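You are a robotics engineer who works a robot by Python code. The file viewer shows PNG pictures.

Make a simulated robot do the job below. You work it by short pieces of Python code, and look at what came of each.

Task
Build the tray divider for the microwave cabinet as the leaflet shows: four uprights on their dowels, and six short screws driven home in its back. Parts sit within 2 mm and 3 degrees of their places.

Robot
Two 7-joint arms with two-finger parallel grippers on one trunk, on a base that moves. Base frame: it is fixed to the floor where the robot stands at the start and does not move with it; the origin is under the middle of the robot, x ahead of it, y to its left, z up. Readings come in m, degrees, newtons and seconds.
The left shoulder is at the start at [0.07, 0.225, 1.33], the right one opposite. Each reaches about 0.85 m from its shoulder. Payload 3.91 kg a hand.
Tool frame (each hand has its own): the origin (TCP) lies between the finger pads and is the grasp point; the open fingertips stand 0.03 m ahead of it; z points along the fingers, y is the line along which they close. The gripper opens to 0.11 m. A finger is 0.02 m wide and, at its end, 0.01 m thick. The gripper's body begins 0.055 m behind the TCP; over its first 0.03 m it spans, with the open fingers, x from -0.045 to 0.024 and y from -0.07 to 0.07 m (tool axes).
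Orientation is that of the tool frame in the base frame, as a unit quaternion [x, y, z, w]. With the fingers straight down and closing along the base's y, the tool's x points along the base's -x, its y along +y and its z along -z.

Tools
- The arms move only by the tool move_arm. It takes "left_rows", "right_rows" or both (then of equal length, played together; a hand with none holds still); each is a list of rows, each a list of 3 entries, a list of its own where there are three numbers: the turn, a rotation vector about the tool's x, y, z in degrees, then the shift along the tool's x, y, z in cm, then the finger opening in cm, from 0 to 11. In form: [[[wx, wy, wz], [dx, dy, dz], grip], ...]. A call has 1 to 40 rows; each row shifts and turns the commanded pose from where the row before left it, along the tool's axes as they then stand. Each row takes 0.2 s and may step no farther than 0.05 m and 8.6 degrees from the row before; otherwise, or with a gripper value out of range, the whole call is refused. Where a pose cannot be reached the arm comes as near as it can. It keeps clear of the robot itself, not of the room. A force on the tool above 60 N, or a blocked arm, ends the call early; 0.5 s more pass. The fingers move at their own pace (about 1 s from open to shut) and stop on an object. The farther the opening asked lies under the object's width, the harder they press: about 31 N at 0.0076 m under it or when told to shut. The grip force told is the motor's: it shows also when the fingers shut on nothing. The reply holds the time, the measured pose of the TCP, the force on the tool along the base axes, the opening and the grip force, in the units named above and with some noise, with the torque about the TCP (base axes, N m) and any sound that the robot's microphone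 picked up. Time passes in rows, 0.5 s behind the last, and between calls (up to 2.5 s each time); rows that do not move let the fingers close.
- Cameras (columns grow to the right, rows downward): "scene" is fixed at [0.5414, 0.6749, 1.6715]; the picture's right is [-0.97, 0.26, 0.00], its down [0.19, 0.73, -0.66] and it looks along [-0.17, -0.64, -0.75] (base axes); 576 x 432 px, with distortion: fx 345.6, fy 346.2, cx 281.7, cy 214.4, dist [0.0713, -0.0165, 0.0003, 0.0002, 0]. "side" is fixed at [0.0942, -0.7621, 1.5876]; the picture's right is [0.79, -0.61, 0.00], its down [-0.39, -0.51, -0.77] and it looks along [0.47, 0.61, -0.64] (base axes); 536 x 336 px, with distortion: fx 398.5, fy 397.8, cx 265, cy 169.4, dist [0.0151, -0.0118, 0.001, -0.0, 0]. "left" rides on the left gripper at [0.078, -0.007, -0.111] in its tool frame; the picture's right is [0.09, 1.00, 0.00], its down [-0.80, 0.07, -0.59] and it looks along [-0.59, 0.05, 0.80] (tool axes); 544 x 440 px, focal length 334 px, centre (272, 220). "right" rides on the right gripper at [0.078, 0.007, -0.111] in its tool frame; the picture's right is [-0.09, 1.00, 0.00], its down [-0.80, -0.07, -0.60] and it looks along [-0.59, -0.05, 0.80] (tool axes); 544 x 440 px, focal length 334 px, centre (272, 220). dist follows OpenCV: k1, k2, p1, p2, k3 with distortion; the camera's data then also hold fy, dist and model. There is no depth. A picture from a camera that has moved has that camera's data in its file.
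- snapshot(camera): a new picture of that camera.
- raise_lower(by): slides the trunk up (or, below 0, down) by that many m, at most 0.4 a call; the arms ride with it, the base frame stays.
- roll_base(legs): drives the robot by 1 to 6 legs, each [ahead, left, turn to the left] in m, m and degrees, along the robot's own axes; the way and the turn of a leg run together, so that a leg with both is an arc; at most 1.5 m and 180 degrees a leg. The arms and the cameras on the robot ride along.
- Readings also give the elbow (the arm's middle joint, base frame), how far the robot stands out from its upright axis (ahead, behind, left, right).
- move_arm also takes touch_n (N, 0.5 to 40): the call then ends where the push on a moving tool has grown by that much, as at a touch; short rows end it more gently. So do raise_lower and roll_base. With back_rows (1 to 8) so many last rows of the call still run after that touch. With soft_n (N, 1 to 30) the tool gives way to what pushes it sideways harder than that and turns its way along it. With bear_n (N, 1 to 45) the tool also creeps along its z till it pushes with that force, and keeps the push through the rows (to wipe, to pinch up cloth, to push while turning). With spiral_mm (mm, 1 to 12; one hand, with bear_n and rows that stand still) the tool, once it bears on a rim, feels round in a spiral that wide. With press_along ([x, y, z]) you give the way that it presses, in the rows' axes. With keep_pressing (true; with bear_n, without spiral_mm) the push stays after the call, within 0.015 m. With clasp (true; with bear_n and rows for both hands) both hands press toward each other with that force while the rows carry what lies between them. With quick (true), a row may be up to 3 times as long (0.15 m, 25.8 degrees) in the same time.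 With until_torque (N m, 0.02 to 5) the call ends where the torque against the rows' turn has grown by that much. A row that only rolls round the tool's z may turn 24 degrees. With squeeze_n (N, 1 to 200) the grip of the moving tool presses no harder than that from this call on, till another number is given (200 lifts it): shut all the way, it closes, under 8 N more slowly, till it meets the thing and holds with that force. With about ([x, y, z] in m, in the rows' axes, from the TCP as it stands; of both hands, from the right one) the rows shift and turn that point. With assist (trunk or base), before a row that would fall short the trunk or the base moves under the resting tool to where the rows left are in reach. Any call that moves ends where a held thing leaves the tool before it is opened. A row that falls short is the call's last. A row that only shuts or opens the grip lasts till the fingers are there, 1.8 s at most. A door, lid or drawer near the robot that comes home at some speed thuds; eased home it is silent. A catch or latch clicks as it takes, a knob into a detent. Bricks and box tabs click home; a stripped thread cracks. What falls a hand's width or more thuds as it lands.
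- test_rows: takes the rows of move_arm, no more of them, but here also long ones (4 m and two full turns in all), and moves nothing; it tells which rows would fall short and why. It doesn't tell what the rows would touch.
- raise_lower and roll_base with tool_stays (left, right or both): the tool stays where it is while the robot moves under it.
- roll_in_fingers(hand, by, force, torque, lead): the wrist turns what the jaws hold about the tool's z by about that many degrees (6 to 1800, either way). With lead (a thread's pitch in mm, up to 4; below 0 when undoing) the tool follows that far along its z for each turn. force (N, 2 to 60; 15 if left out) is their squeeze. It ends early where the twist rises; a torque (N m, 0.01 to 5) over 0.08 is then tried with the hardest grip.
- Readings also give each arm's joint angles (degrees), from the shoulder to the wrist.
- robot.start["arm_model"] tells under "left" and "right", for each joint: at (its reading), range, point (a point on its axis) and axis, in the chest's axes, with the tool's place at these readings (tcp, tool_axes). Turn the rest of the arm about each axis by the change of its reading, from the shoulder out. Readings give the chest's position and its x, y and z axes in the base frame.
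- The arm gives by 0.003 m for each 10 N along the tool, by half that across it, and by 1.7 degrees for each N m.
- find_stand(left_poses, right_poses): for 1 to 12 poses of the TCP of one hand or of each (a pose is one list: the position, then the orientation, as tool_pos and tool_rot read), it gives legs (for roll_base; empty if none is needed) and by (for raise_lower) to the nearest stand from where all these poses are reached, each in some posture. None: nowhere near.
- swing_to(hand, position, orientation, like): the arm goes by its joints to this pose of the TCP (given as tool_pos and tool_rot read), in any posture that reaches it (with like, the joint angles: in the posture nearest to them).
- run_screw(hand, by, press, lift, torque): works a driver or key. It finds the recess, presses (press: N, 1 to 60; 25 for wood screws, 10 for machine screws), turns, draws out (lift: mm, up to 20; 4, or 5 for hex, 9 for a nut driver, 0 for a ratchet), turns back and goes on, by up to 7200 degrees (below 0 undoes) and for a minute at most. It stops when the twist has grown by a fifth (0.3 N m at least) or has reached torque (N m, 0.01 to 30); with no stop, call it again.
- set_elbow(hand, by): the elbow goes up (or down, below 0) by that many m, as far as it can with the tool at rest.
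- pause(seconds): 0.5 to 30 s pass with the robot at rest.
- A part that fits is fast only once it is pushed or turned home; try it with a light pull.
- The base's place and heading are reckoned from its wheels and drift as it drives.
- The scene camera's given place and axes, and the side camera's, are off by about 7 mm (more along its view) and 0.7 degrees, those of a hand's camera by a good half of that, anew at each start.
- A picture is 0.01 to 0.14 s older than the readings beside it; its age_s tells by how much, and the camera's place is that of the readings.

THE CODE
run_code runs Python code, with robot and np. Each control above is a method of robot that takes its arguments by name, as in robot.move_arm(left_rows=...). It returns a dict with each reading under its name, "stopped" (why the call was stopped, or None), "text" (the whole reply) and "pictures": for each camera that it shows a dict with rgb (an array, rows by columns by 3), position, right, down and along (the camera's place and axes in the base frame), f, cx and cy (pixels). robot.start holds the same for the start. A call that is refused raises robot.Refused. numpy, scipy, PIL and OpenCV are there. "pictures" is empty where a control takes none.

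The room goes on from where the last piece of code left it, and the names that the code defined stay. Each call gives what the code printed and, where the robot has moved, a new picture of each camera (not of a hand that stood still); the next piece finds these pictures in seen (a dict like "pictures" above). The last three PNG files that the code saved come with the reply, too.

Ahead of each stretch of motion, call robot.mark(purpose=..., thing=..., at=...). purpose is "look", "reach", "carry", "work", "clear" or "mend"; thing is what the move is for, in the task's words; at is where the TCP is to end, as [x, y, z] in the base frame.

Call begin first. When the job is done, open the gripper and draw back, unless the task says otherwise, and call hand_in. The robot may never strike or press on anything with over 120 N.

Request:
begin()

```text
The code runs in /workdir/runs/start0.
time: 0.0
left_tool_pos: [0.3966, 0.4049, 1.1082]
left_tool_rot: [0.0, 1.0, 0.0, 0.0]
left_wrist_force: [-1.1, -0.1, 0.1]
left_moment: [-0.01, 0.02, -0.01]
left_grip_width: 0.1101
left_finger_force: 0.0
left_joint angles: [-18.9, 112.8, 13.6, 114.2, -74.7, 16.7, 122.9]
left_elbow: [0.1247, 0.4993, 1.4396]
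right_tool_pos: [0.3049, -0.0358, 1.1971]
right_tool_rot: [0.0, 1.0, 0.0, -0.001]
right_wrist_force: [-1.2, -0.3, -0.4]
right_moment: [-0.02, 0.01, -0.01]
right_grip_width: 0.1099
right_finger_force: 0.1
right_joint angles: [119.7, 24.1, -87.7, 128.6, -83.6, 30.0, -163.3]
right_elbow: [0.3149, -0.3297, 1.4673]
trunk travel left (down, up): [-0.825, 0.115]
robot x, y, heading: [0.0012, -0.0023, -0.0]
stands out: [0.448, 0.265, 0.58, 0.387]
chest position: [0.0048, 0.0017, 1.3288]
chest axes: [[1.0, 0.0, -0.0032], [0.0, 1.0, -0.0015], [0.0032, 0.0015, 1.0]]
at 0 s; pictures: scene, right, left, side
```

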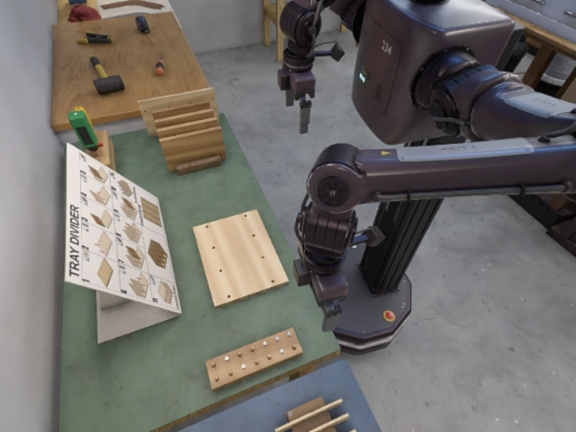

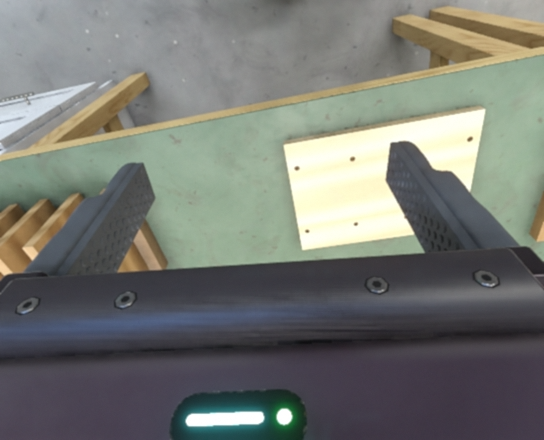

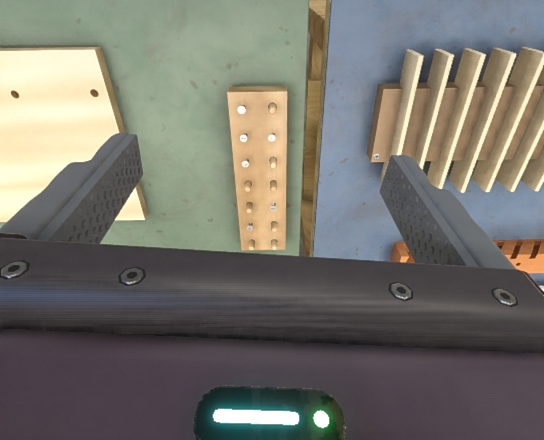

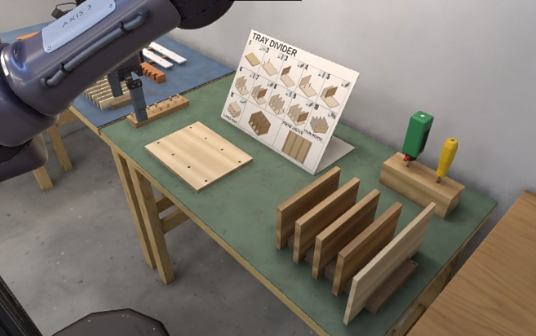

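```python
from PIL import Image
import cv2, json
print(robot.start.keys())
P=robot.start['pictures']
for k,v in P.items():
    print(k,{a:(b if a!='rgb' else b.shape) for a,b in v.items()})
print(robot.start['arm_model'])
def crop(img,box,s,name):
    im=Image.fromarray(img).crop(box); im=im.resize((int(im.width*s),int(im.height*s)),Image.BICUBIC); im.save(name); return im
crop(P['scene']['rgb'],(50,130,200,350),5,'a.png')
crop(P['side']['rgb'],(210,20,370,180),6,'b.png')
crop(P['side']['rgb'],(260,90,500,336),4,'c.png')
```

```text
dict_keys(['stopped', 'text', 'time', 'left_tool_pos', 'left_tool_rot', 'left_wrist_force', 'left_moment', 'left_grip_width', 'left_finger_force', 'left_joint angles', 'left_elbow', 'right_tool_pos', 'right_tool_rot', 'right_wrist_force', 'right_moment', 'right_grip_width', 'right_finger_force', 'right_joint angles', 'right_elbow', 'trunk travel left (down, up)', 'robot x, y, heading', 'stands out', 'chest position', 'chest axes', 'pictures', 'arm_model'])
scene {'position': array([0.5414, 0.6749, 1.6715]), 'right': array([-0.9663,  0.2575,  0.    ]), 'down': array([ 0.1938,  0.7276, -0.6581]), 'along': array([-0.1694, -0.6359, -0.7529]), 'f': 345.6, 'cx': 281.7, 'cy': 214.4, 'fy': 346.2, 'dist': array([ 0.0713, -0.0165,  0.0003,  0.0002,  0.    ]), 'model': 'radial', 'age_s': 0.062, 'rgb': (432, 576, 3)}
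right {'position': array([ 0.2277, -0.0291,  1.3078]), 'right': array([ 0.0881,  0.9961, -0.0021]), 'down': array([ 0.8019, -0.0697,  0.5934]), 'along': array([ 0.5909, -0.054 , -0.8049]), 'f': 334.2, 'cx': 272.0, 'cy': 220.0, 'age_s': 0.031, 'rgb': (440, 544, 3)}
left {'position': array([0.3186, 0.3972, 1.2204]), 'right': array([-8.750e-02,  9.962e-01,  3.000e-04]), 'down': array([0.8014, 0.0702, 0.5939]), 'along': array([ 0.5917,  0.0522, -0.8045]), 'f': 334.2, 'cx': 272.0, 'cy': 220.0, 'age_s': 0.036, 'rgb': (440, 544, 3)}
side {'position': array([ 0.0942, -0.7621,  1.5876]), 'right': array([ 0.7941, -0.6078,  0.    ]), 'down': array([-0.3911, -0.5109, -0.7655]), 'along': array([ 0.4653,  0.6079, -0.6434]), 'f': 398.5, 'cx': 265.0, 'cy': 169.4, 'fy': 397.8, 'dist': array([ 0.0151, -0.0118,  0.001 , -0.    ,  0.    ]), 'model': 'radial', 'age_s': 0.058, 'rgb': (336, 536, 3)}
{'left': {'at': [-18.89, 112.79, 13.57, 114.15, -74.73, 16.71, 122.9], 'range': [[-66.0, 170.0], [-23.0, 147.0], [-147.0, 147.0], [2.0, 144.0], [-84.0, 84.0], [-115.0, 115.0], [-172.0, 172.0]], 'point': [[0.0657, 0.153, 0.0006], [0.0657, 0.223, 0.0007], [0.0769, 0.3059, 0.0339], [0.1228, 0.4976, 0.1091], [0.3761, 0.3826, 0.0441], [0.3882, 0.4009, -0.0276], [0.3886, 0.401, -0.0826]], 'axis': [[0.0, -1.0, -0.0015], [0.9472, 0.0005, -0.3207], [-0.1242, -0.9214, -0.3683], [-0.0652, 0.3779, -0.9235], [-0.5185, -0.8036, -0.2922], [-0.8397, 0.5431, -0.0037], [-0.0057, -0.0021, 1.0]], 'slides': [False, False, False, False, False, False, False], 'tcp': [0.3893, 0.4013, -0.2176], 'tool_axes': [[-1.0, -0.0001, -0.0057], [-0.0001, 1.0, 0.0021], [0.0057, 0.0021, -1.0]]}, 'right': {'at': [119.67, 24.12, -87.66, 128.56, -83.64, 29.96, -163.3], 'range': [[-66.0, 170.0], [-23.0, 147.0], [-147.0, 147.0], [2.0, 144.0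], [-84.0, 84.0], [-115.0, 115.0], [-172.0, 172.0]], 'point': [[0.0657, -0.157, 0.0002], [0.0657, -0.227, 0.0001], [0.1369, -0.2639, 0.0409], [0.3098, -0.3316, 0.141], [0.2602, -0.0508, 0.124], [0.2964, -0.0398, 0.0592], [0.2967, -0.0397, 0.0042]], 'axis': [[0.0, -1.0, -0.0015], [0.4978, 0.0013, -0.8673], [0.7915, -0.4094, 0.4537], [-0.5119, -0.0386, 0.8582], [0.827, 0.248, 0.5045], [-0.2876, 0.9577, 0.0006], [0.0055, 0.0023, -1.0]], 'slides': [False, False, False, False, False, False, False], 'tcp': [0.2974, -0.0394, -0.1308], 'tool_axes': [[-1.0, -0.0002, -0.0055], [-0.0002, 1.0, 0.0023], [0.0055, 0.0023, -1.0]]}}
at 0 s; pictures: a.png, b.png, c.png
```

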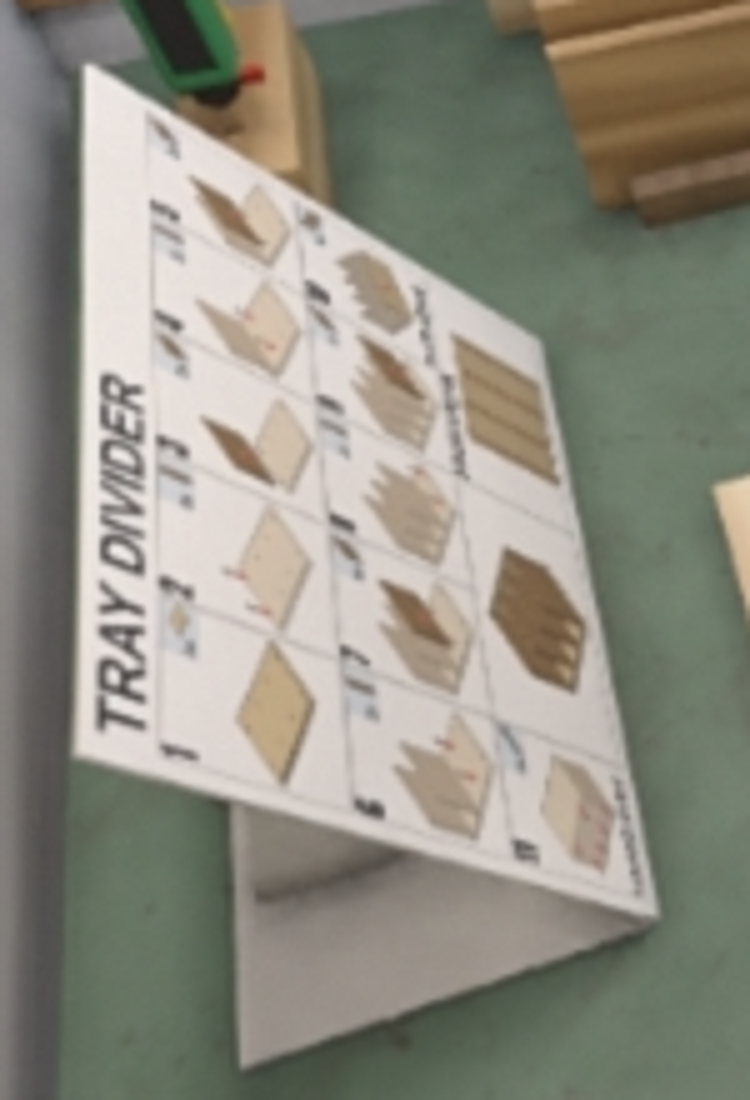

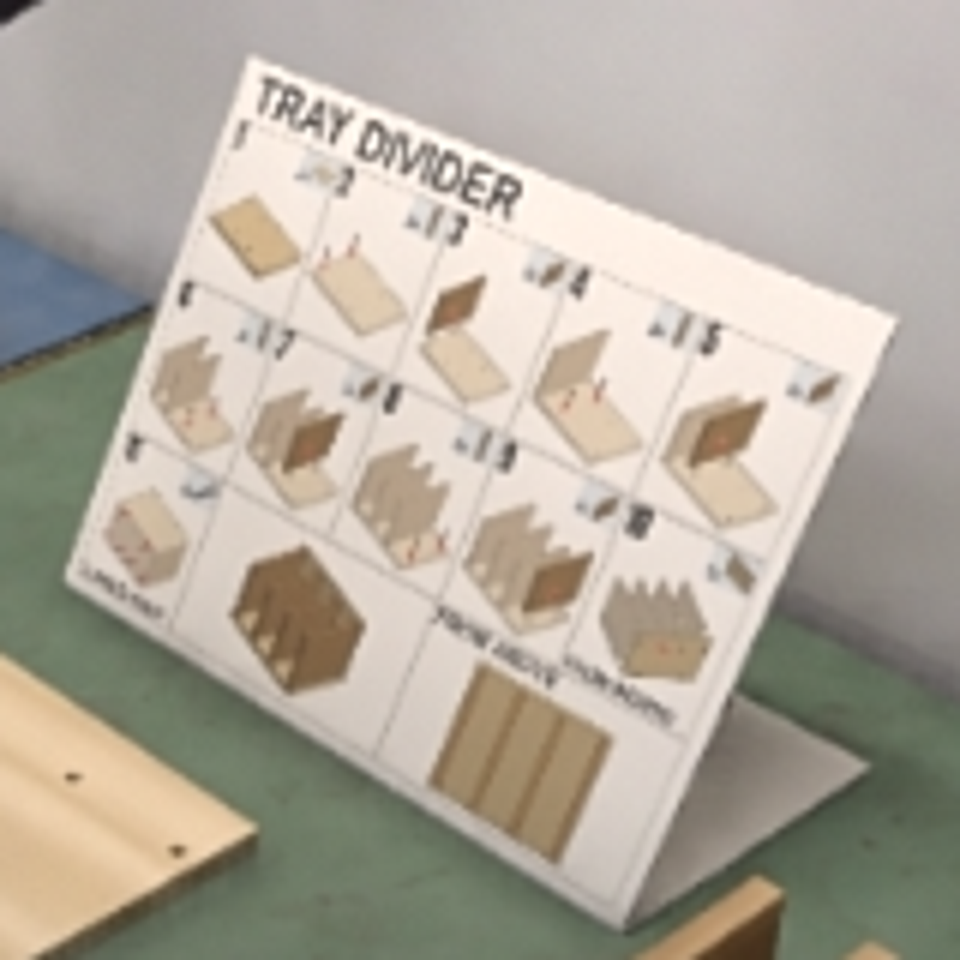

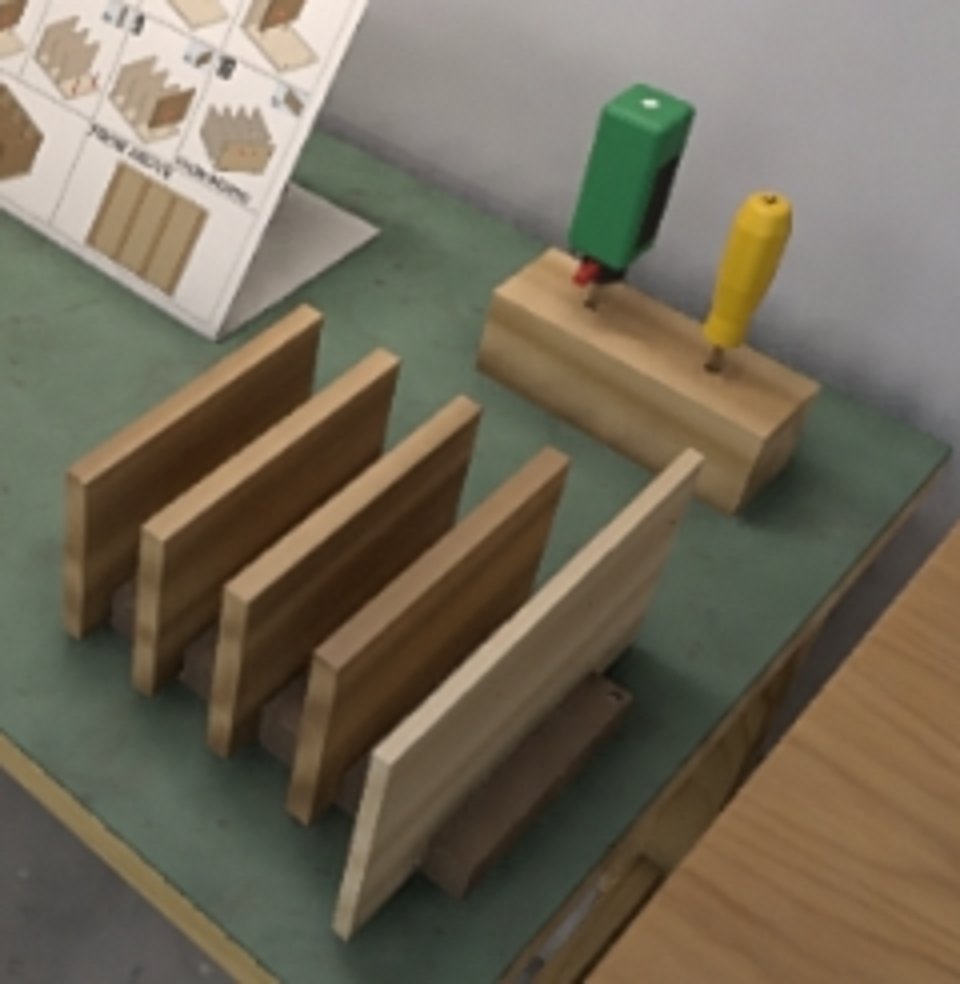

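```python
import time
def snap(cam):
    r=robot.snapshot(camera=cam)
    return r['pictures'][cam]
def avg(cam,n=8):
    ps=[snap(cam) for i in range(n)]
    p=dict(ps[-1]); p['rgb']=np.mean([q['rgb'].astype(float) for q in ps],0).round().astype(np.uint8); p['f32']=np.mean([q['rgb'].astype(np.float32) for q in ps],0)
    return p
t=time.time()
S0={c:avg(c,8) for c in ['scene','side','left','right']}
print(time.time()-t)
r=robot.snapshot(camera='side'); print(r['text'], r.keys())
def rect(p,pts,W,H,name=None):
    M=cv2.getPerspectiveTransform(np.float32(pts),np.float32([[0,0],[W,0],[W,H],[0,H]]))
    o=cv2.warpPerspective(p['rgb'],M,(W,H),flags=cv2.INTER_CUBIC)
    if name: Image.fromarray(o).save(name)
    return o
rect(S0['side'],[(210+250/6-.5,20+55/6-.5),(210+897/6-.5,20+318/6-.5),(210+627/6-.5,20+932/6-.5),(210+65/6-.5,20+580/6-.5)],1200,950,'a.png')
rect(S0['scene'],[(50+75/5-.5,130+755/5-.5),(50+85/5-.5,130+62/5-.5),(50+543/5-.5,130+340/5-.5),(50+660/5-.5,130+917/5-.5)],1200,950,'b.png')
crop(S0['left']['rgb'],(200,70,320,260),5,'c.png')
```

```text
17.07037591934204
taken dict_keys(['stopped', 'text', 'taken', 'pictures'])
at 0 s; pictures: a.png, b.png, c.png
```

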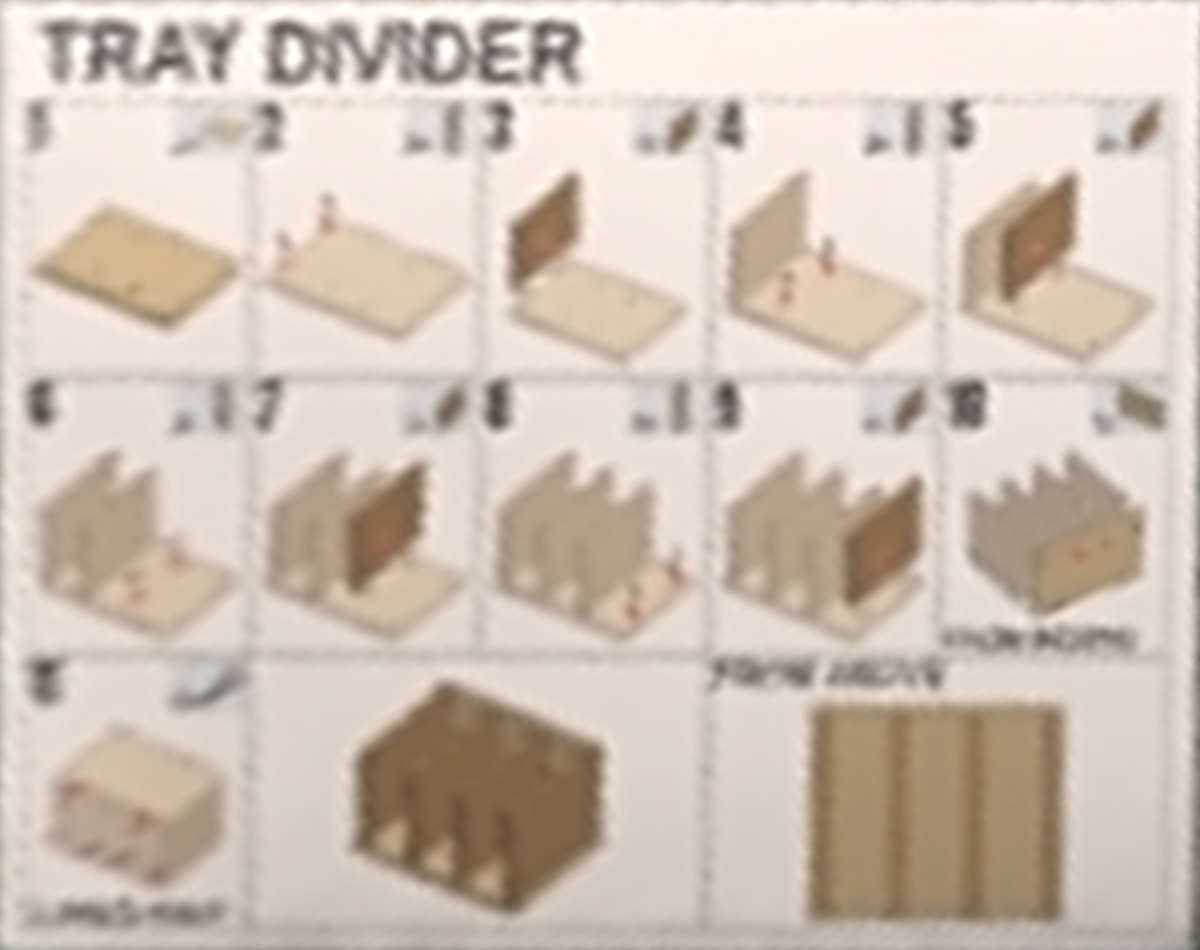

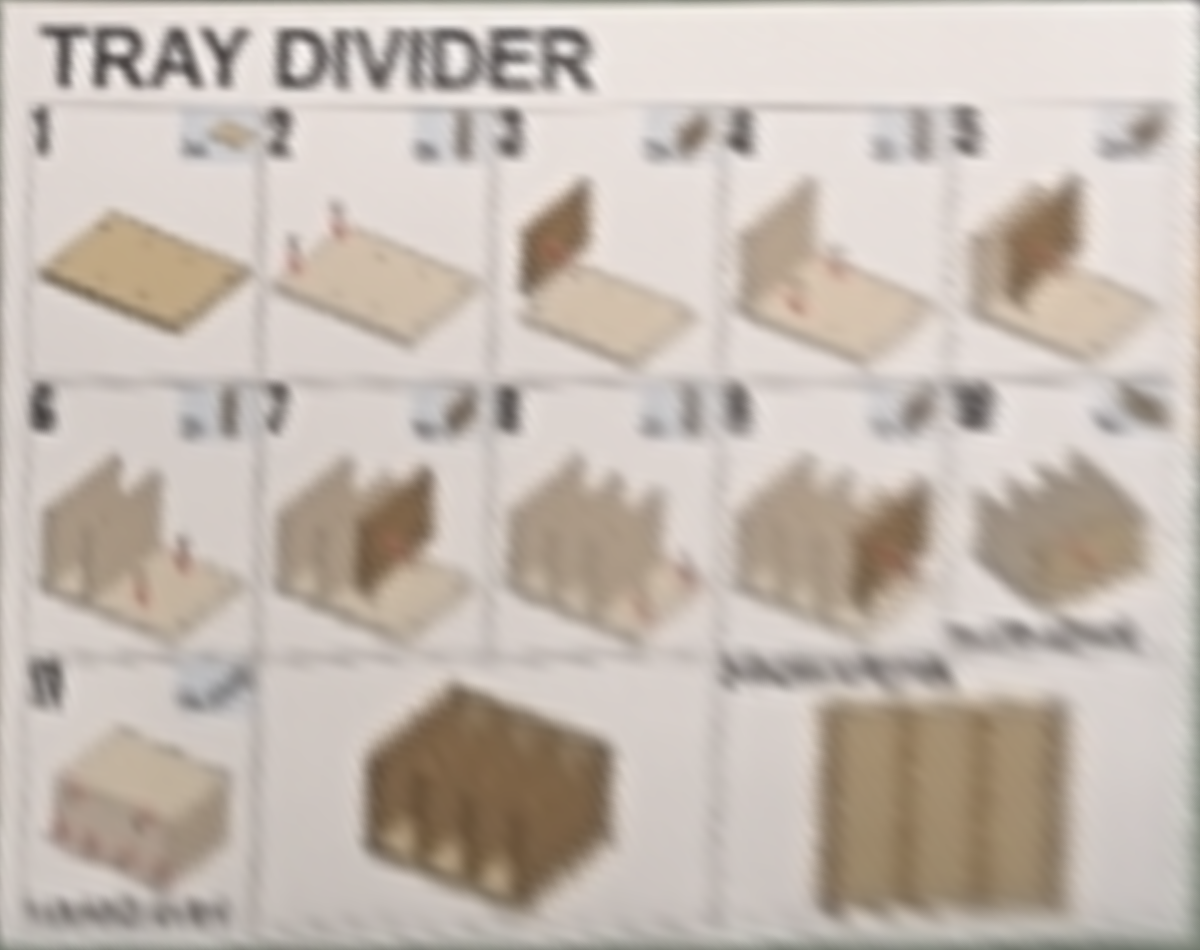

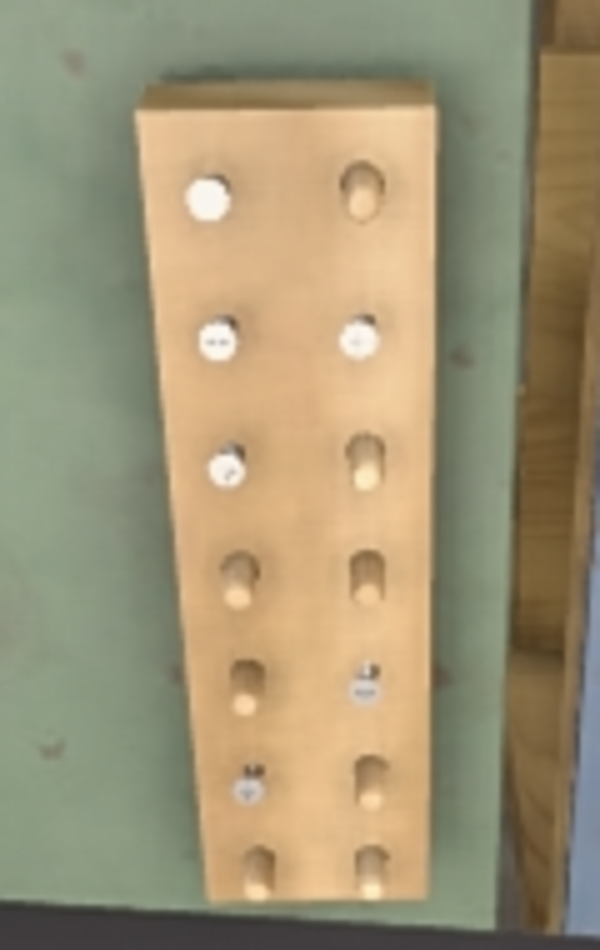

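```python
from PIL import ImageDraw
from scipy.spatial.transform import Rotation as Rot
np.set_printoptions(precision=4,suppress=True,linewidth=160)
def zoom(p,box,s,name,step=10,marks=None,gamma=1.0):
    img=p['rgb'] if isinstance(p,dict) else p
    if gamma!=1: img=(255*(img/255.)**gamma).astype(np.uint8)
    im=Image.fromarray(img).crop(box).resize((int((box[2]-box[0])*s),int((box[3]-box[1])*s)),Image.BICUBIC)
    d=ImageDraw.Draw(im)
    for x in range((box[0]//step+1)*step,box[2],step):
        X=(x+.5-box[0])*s; d.line([X,0,X,8],fill=(255,255,0)); d.text((X-8,9),str(x),fill=(255,255,0))
    for y in range((box[1]//step+1)*step,box[3],step):
        Y=(y+.5-box[1])*s; d.line([0,Y,8,Y],fill=(255,255,0)); d.text((10,Y-5),str(y),fill=(255,255,0))
    if marks is not None:
        for (x,y) in marks:
            X=(x+.5-box[0])*s;Y=(y+.5-box[1])*s
            d.line([X-5,Y,X+5,Y],fill=(255,0,0)); d.line([X,Y-5,X,Y+5],fill=(255,0,0))
    im.save(name); return im
def Kd(p):
    return np.array([[p['f'],0,p['cx']],[0,p.get('fy',p['f']),p['cy']],[0,0,1.]]), np.array(p.get('dist',np.zeros(5)),float)
def Rc(p):
    R=np.array([p['right'],p['down'],p['along']],float); u,s,vt=np.linalg.svd(R); return u@vt
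def ray(p,uv):
    K,D=Kd(p); q=cv2.undistortPoints(np.array(uv,float).reshape(-1,1,2),K,D).reshape(-1,2)
    d=np.c_[q,np.ones(len(q))]@Rc(p); d/=np.linalg.norm(d,axis=1)[:,None]
    return d[0] if np.ndim(uv)==1 else d
def proj(p,X):
    K,D=Kd(p); Y=(np.array(X,float).reshape(-1,3)-p['position'])@Rc(p).T
    q=cv2.projectPoints(Y,np.zeros(3),np.zeros(3),K,D)[0].reshape(-1,2)
    return q[0] if np.ndim(X)==1 else q
def onz(p,uv,z):
    d=ray(p,uv); o=np.array(p['position'])
    return o+d*((z-o[2])/d[...,2])[...,None]
def tri(obs):
    A=np.zeros((3,3));b=np.zeros(3)
    for p,uv in obs:
        d=ray(p,uv); M=np.eye(3)-np.outer(d,d); w=1/np.linalg.norm(np.array(p['position'])-[.55,.1,.85])**2
        A+=w*M;b+=w*M@p['position']
    X=np.linalg.solve(A,b)
    return X,[np.round(proj(p,X)-uv,1) for p,uv in obs]
zoom(S0['scene'],(180,195,320,400),6,'a.png')
zoom(S0['side'],(115,80,265,200),8,'b.png')
zoom(S0['right'],(270,90,510,260),5,'c.png',gamma=2)
```

```text
at 0 s; pictures: a.png, b.png, c.png
```

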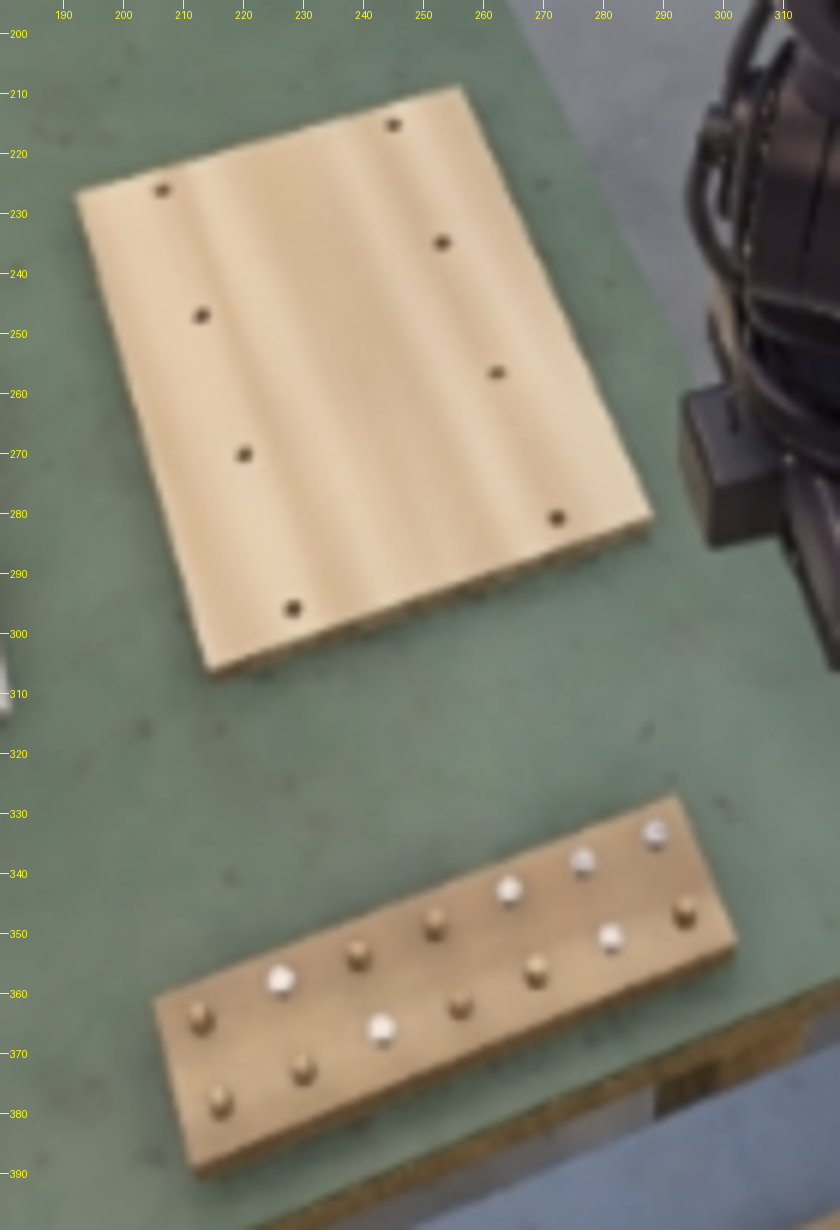

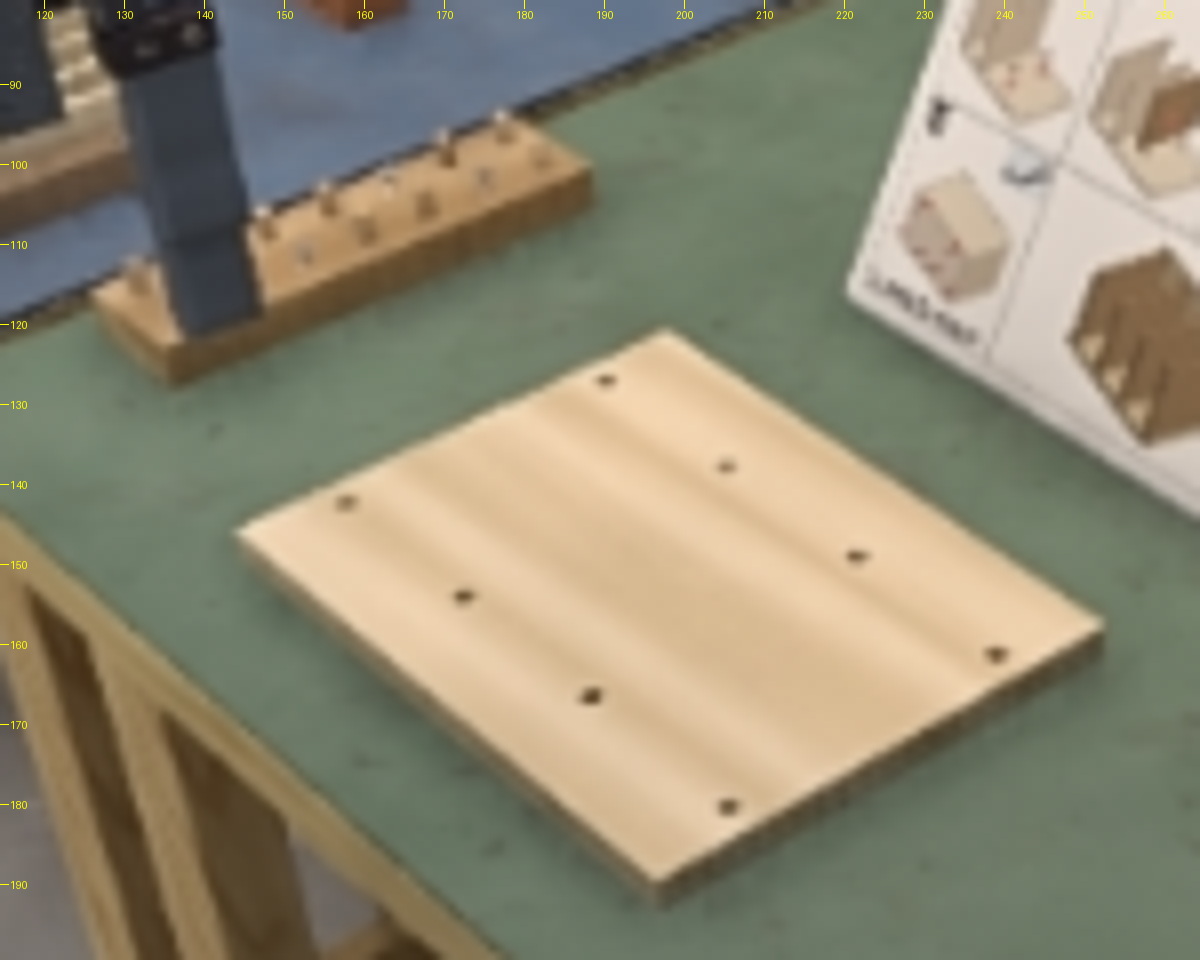

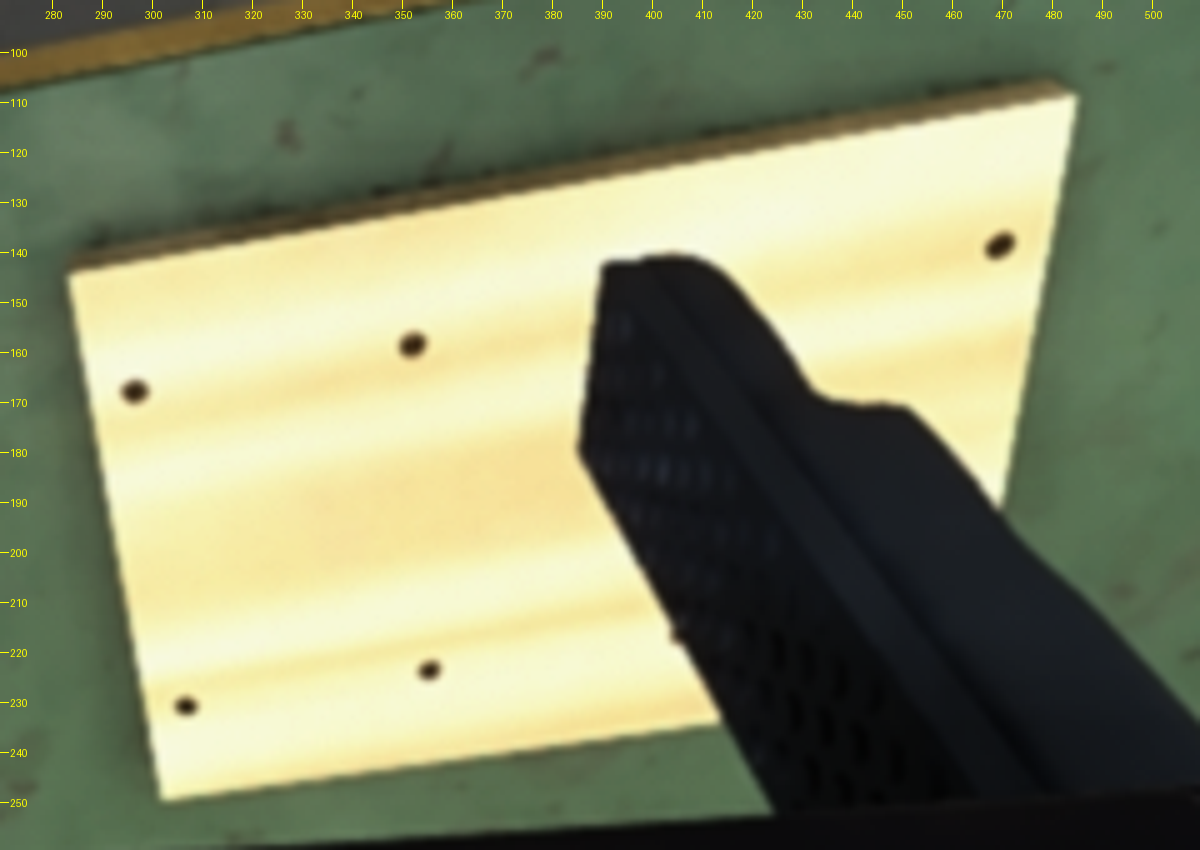

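```python
def darkc(p,uv,r=4,ch=None):
    g=p['f32'].mean(2) if 'f32' in p else p['rgb'].astype(float).mean(2)
    x,y=uv
    for it in range(3):
        xi,yi=int(round(x)),int(round(y))
        w=g[yi-r:yi+r+1,xi-r:xi+r+1]; bg=np.percentile(w,70)
        m=np.clip(bg-w-0.15*(bg-w.min()),0,None)
        yy,xx=np.mgrid[yi-r:yi+r+1,xi-r:xi+r+1]
        x,y=(m*xx).sum()/m.sum(),(m*yy).sum()/m.sum()
    return np.array([x,y])
# holes: index (row i from right (-y) to left, n/f)
H={}
H['scene']={'0n':(245,215),'1n':(253,235),'2n':(262,256.5),'3n':(272,281),'0f':(206.5,226),'1f':(213,247),'2f':(220,270),'3f':(228,296)}
H['side']={'0n':(205.5,180),'1n':(188.5,166.5),'2n':(172.5,154),'3n':(157.7,142),'0f':(239,161),'1f':(221.5,149),'2f':(205,138),'3f':(190,127)}
H['right']={'0n':(296.5,168),'1n':(352,158.5),'3n':(469.5,138.5),'0f':(306.7,231),'1f':(355,223.5)}
H['left']={'3n':(94,93),'2n':(15,94)}
for c in H:
    for k in H[c]: H[c][k]=darkc(S0[c],H[c][k],3 if c in('scene','side') else 5)
for k in H['scene']:
    X,res=tri([(S0[c],H[c][k]) for c in H if k in H[c]]); print(k,X,res)
C={'rn':{'scene':(256.2,208.5),'side':(196.5,189.5),'right':(283,144)},'rf':{'scene':(192,226.5),'side':(252.5,157.3),'right':(301.7,250)},
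'ln':{'scene':(288.5,280.5),'side':(143.8,146),'right':(485,108.5)},'lf':{'scene':(214.3,306.2),'side':(197.7,120.3)}}
for k in C:
    X,res=tri([(S0[c],np.array(C[k][c])) for c in C[k]]); print(k,X,res)
zoom(S0['scene'],(55,75,240,185),6,'a.png')
zoom(S0['side'],(265,155,450,336),6,'b.png')
zoom(S0['side'],(370,100,480,230),8,'c.png')
```

```text
0n [ 0.4619 -0.0204  0.8702] [array([4.5, 4.6]), array([-1.3, -4.4]), array([-3.9,  2.7])]
1n [0.4535 0.0632 0.8692] [array([3.6, 2. ]), array([ 0.3, -1.5]), array([-1.8,  2. ])]
2n [0.4447 0.1378 0.8633] [array([3.3, 1.6]), array([1.3, 1. ]), array([-1.1,  2.1])]
3n [0.4339 0.2246 0.8721] [array([4.7, 1.5]), array([1.4, 2.3]), array([0.4, 0.5]), array([-1.2,  2.7])]
0f [ 0.5812 -0.0084  0.8683] [array([3.9, 4.9]), array([-1.3, -4.5]), array([-3.4,  1.9])]
1f [0.5727 0.0756 0.868 ] [array([3.3, 2.2]), array([ 0.3, -1.2]), array([-1.4,  1.5])]
2f [0.5666 0.1492 0.8679] [array([2.2, 0.3]), array([ 2.6, -1.1])]
3f [0.5587 0.237  0.8816] [array([1.6, 0.2]), array([ 1.8, -0.7])]
rn [ 0.4229 -0.0345  0.8692] [array([3.6, 2.3]), array([ 0.2, -1.4]), array([-1.9,  2.3])]
rf [ 0.6232 -0.0145  0.8682] [array([3.2, 2.4]), array([ 0.7, -0.9]), array([-1.1,  1.5])]
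ln [0.395  0.2316 0.8704] [array([3.6, 1.2]), array([ 0.3, -1.8]), array([-2.3,  1.7])]
lf [0.5969 0.249  0.8702] [array([1.7, 0.2]), array([ 1.8, -0.7])]
at 0 s; pictures: a.png, b.png, c.png
```

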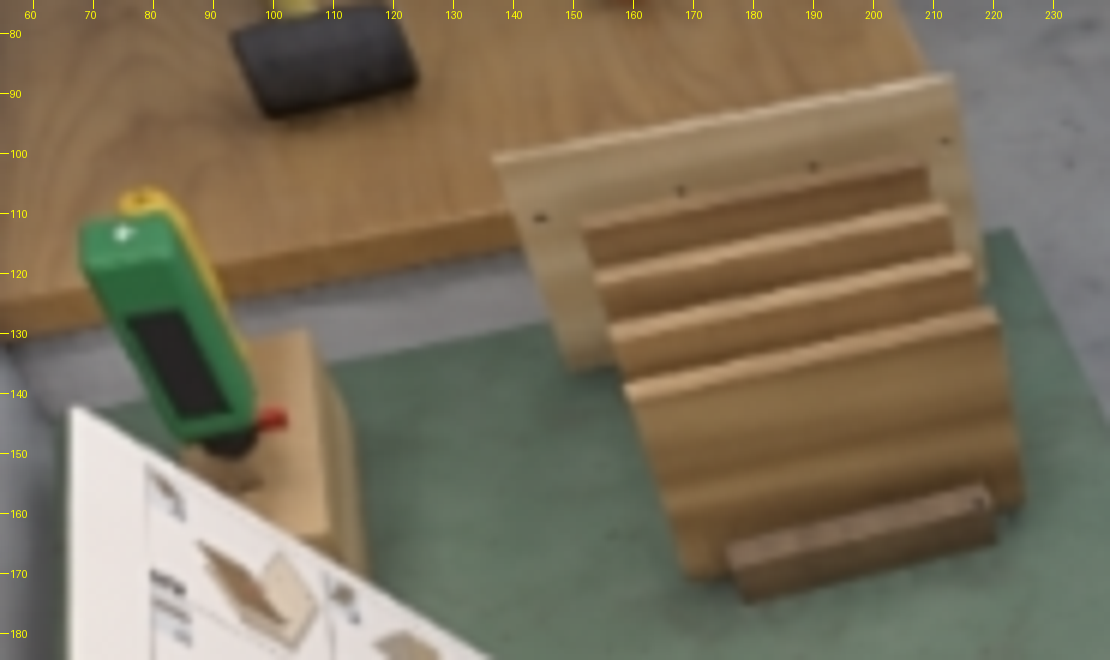

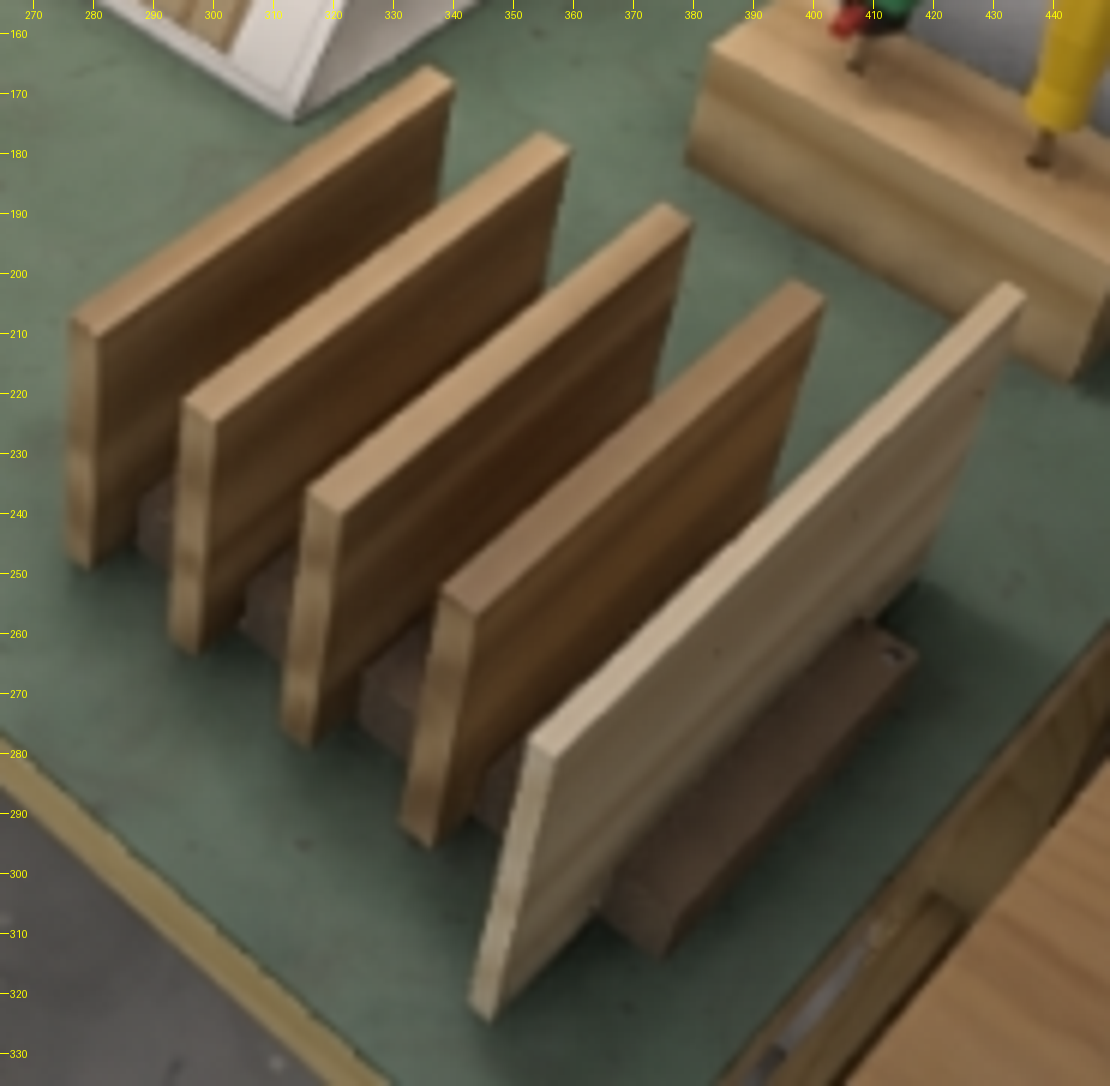

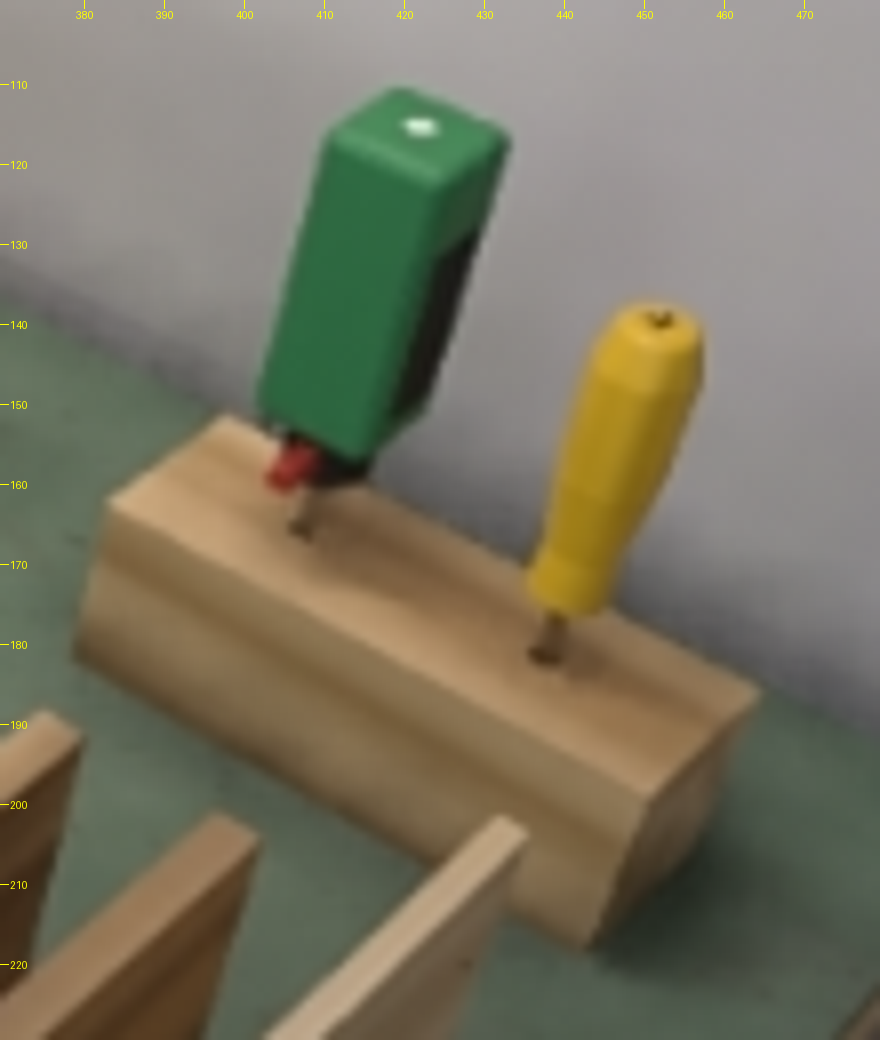

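```python
from scipy.optimize import least_squares
def darkc(p,uv,r=3.0):
    # gaussian blob fit within a radius, robust to the board's edge
    g=p['f32'][...,0] if 'f32' in p else p['rgb'][...,0].astype(float)
    x,y=uv
    for it in range(4):
        R=int(np.ceil(r))+1; xi,yi=int(round(x)),int(round(y))
        w=g[yi-R:yi+R+1,xi-R:xi+R+1]; yy,xx=np.mgrid[yi-R:yi+R+1,xi-R:xi+R+1]
        rr=np.hypot(xx-x,yy-y); ins=rr<=r
        bg=np.percentile(w[rr<=r+1],80); mn=w[ins].min()
        m=np.clip(bg-w-0.3*(bg-mn),0,None)*ins
        x,y=(m*xx).sum()/m.sum(),(m*yy).sum()/m.sum()
    return np.array([x,y])
H={}
H['scene']={'0n':(245,215),'1n':(253,235),'2n':(262,256.5),'3n':(272,281),'0f':(206.5,226),'1f':(213,247),'2f':(220,270),'3f':(228,296)}
H['side']={'0n':(205.5,180),'1n':(188.5,166.5),'2n':(172.5,154),'3n':(157.7,142),'0f':(239,161),'1f':(221.5,149),'2f':(205,138),'3f':(190,127)}
H['right']={'0n':(296.5,168),'1n':(352,158.5),'3n':(469.5,138.5),'0f':(306.7,231),'1f':(355,223.5)}
H['left']={'3n':(94,93),'2n':(15,94)}
for c in H:
    for k in H[c]: H[c][k]=darkc(S0[c],H[c][k],{'scene':2.2,'side':2.0,'right':4,'left':6}[c])
    print(c,H[c])
zoom(S0['left'],(0,35,160,230),6,'a.png',gamma=1.5)
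zoom(S0['left'],(215,75,300,260),7,'b.png',gamma=1.5)
a=rect(S0['right'],[(283,137),(481,101),(486,111),(283,147)],1200,150)
b=rect(S0['side'],[(144,144),(196.5,187.5),(196.5,195),(144,151)],1200,150)
c=rect(S0['left'],[(0,42),(103,41),(103,51),(0,52)],1200,150)
Image.fromarray(np.vstack([a,b,c])).save('c.png')
```

```text
scene {'0n': array([245.0963, 215.4161]), '1n': array([253.2164, 235.0325]), '2n': array([262.3448, 256.6489]), '3n': array([272.4126, 280.9216]), '0f': array([206.64 , 226.313]), '1f': array([213.1759, 247.2031]), '2f': array([220.328 , 270.3726]), '3f': array([228.4129, 296.0028])}
side {'0n': array([205.6012, 180.4097]), '1n': array([188.4785, 166.588 ]), '2n': array([172.5337, 154.092 ]), '3n': array([157.7924, 142.3743]), '0f': array([239.0853, 161.3381]), '1f': array([221.6113, 149.0797]), '2f': array([205.3505, 137.9267]), '3f': array([190.3282, 127.0256])}
right {'0n': array([296.526 , 167.8893]), '1n': array([352.0807, 158.5652]), '3n': array([469.5629, 138.7432]), '0f': array([306.7665, 230.8637]), '1f': array([355.4509, 223.6874])}
left {'3n': array([93.9165, 92.6522]), '2n': array([14.5836, 93.8878])}
at 0 s; pictures: a.png, b.png, c.png
```

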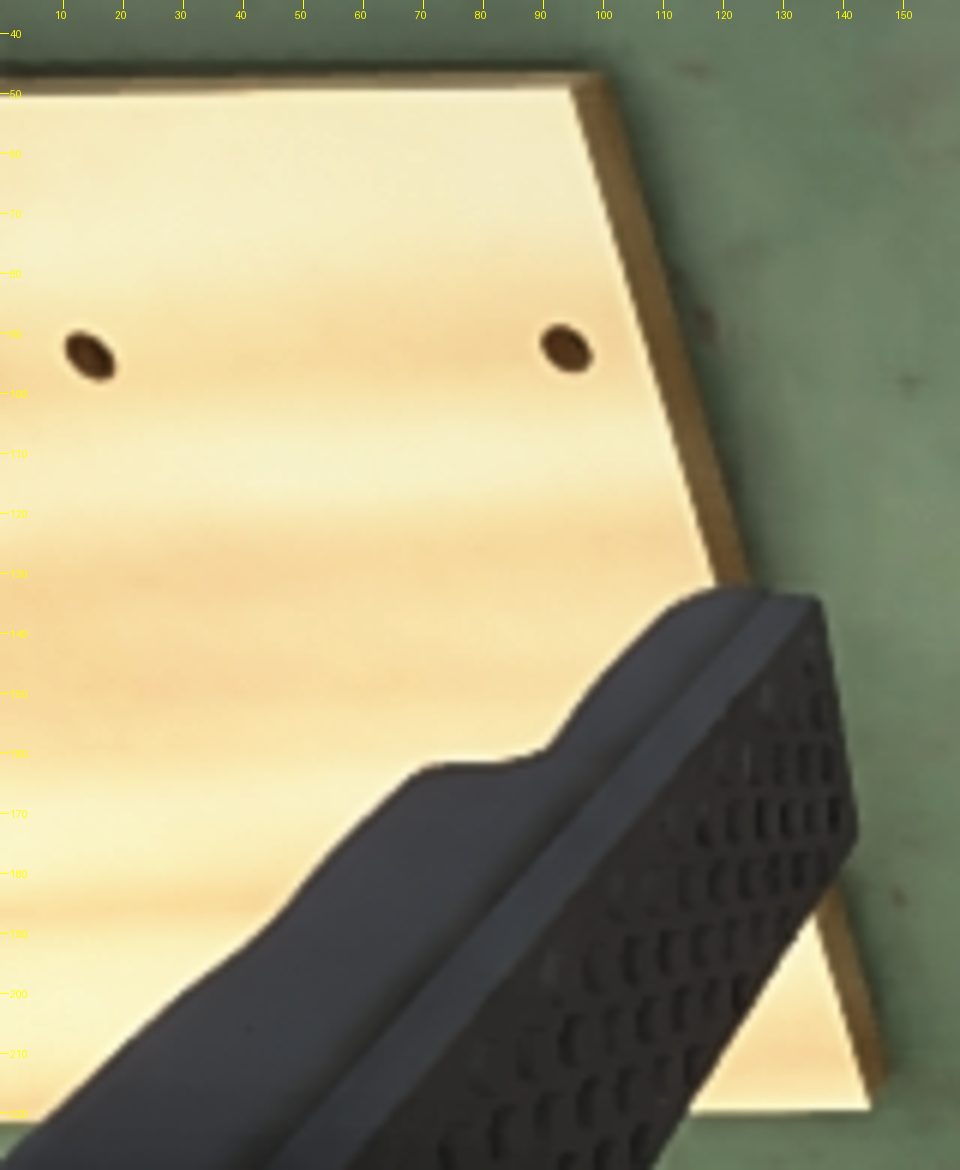

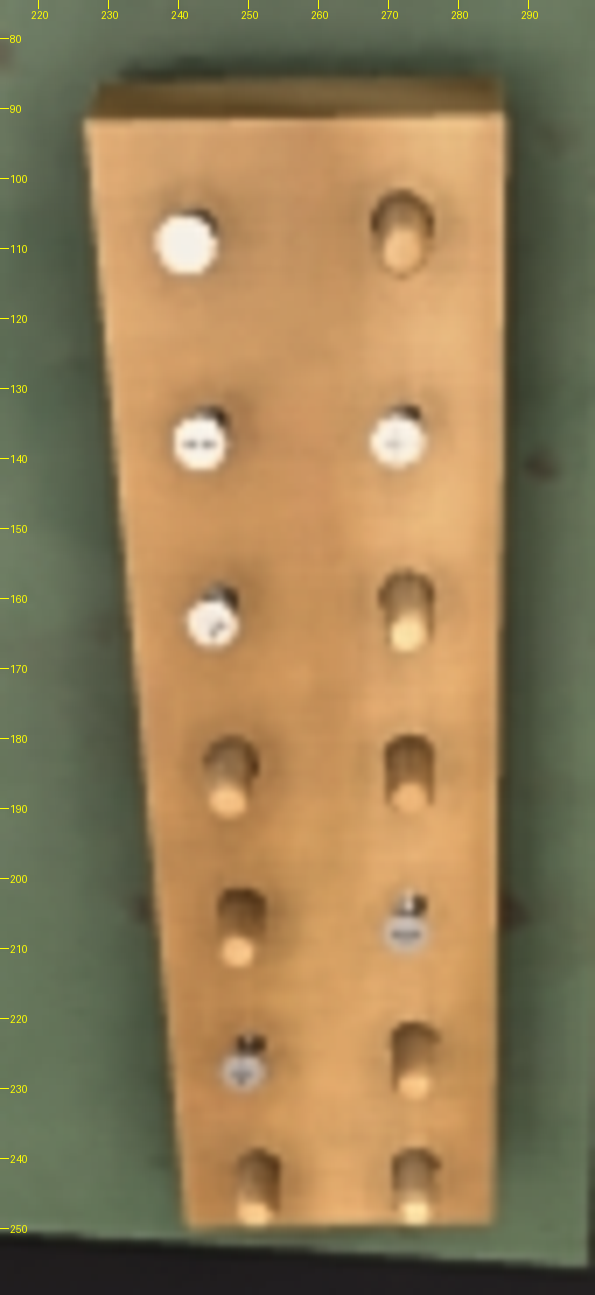

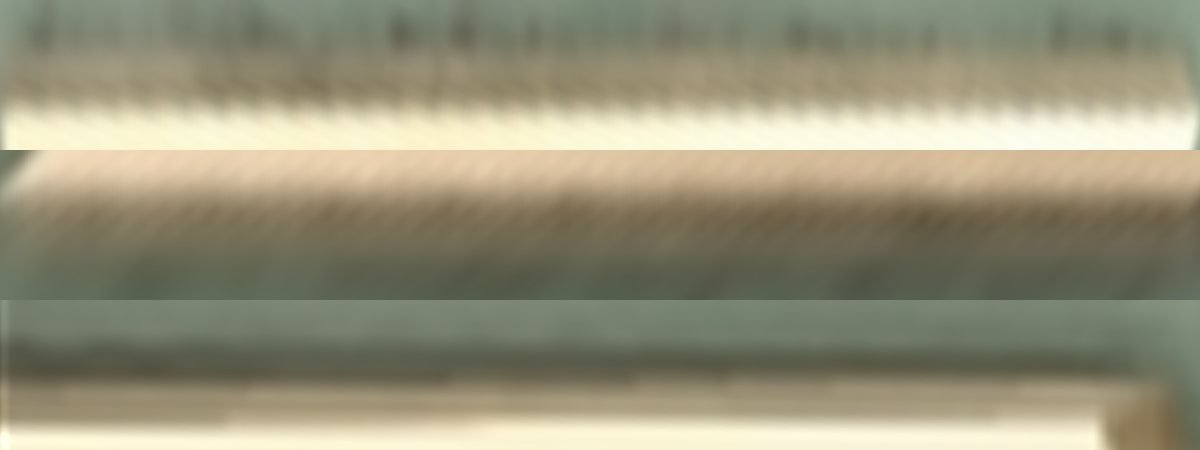

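```python
for i in range(4):
    p=snap('left'); print(p['position'],p['along'],p['right'])
print(S0['left']['position'],S0['right']['position'])
print(robot.start['left_tool_pos'],robot.start['right_tool_pos'])
print([m for m in dir(robot) if not m.startswith('_')])
zoom(S0['scene'],(195,315,315,400),9,'a.png')
zoom(S0['side'],(120,85,195,135),14,'b.png')
zoom(S0['right'],(0,150,190,290),6,'c.png')
```

```text
[0.3186 0.3972 1.2204] [ 0.5917  0.0522 -0.8045] [-0.0875  0.9962  0.0003]
[0.3186 0.3972 1.2204] [ 0.5917  0.0522 -0.8045] [-0.0875  0.9962  0.0003]
[0.3186 0.3972 1.2204] [ 0.5917  0.0522 -0.8045] [-0.0875  0.9962  0.0003]
[0.3186 0.3972 1.2204] [ 0.5917  0.0522 -0.8045] [-0.0875  0.9962  0.0003]
[0.3186 0.3972 1.2204] [ 0.2277 -0.0291  1.3078]
[0.3966, 0.4049, 1.1082] [0.3049, -0.0358, 1.1971]
['Refused', 'start']
at 0 s; pictures: a.png, b.png, c.png
```

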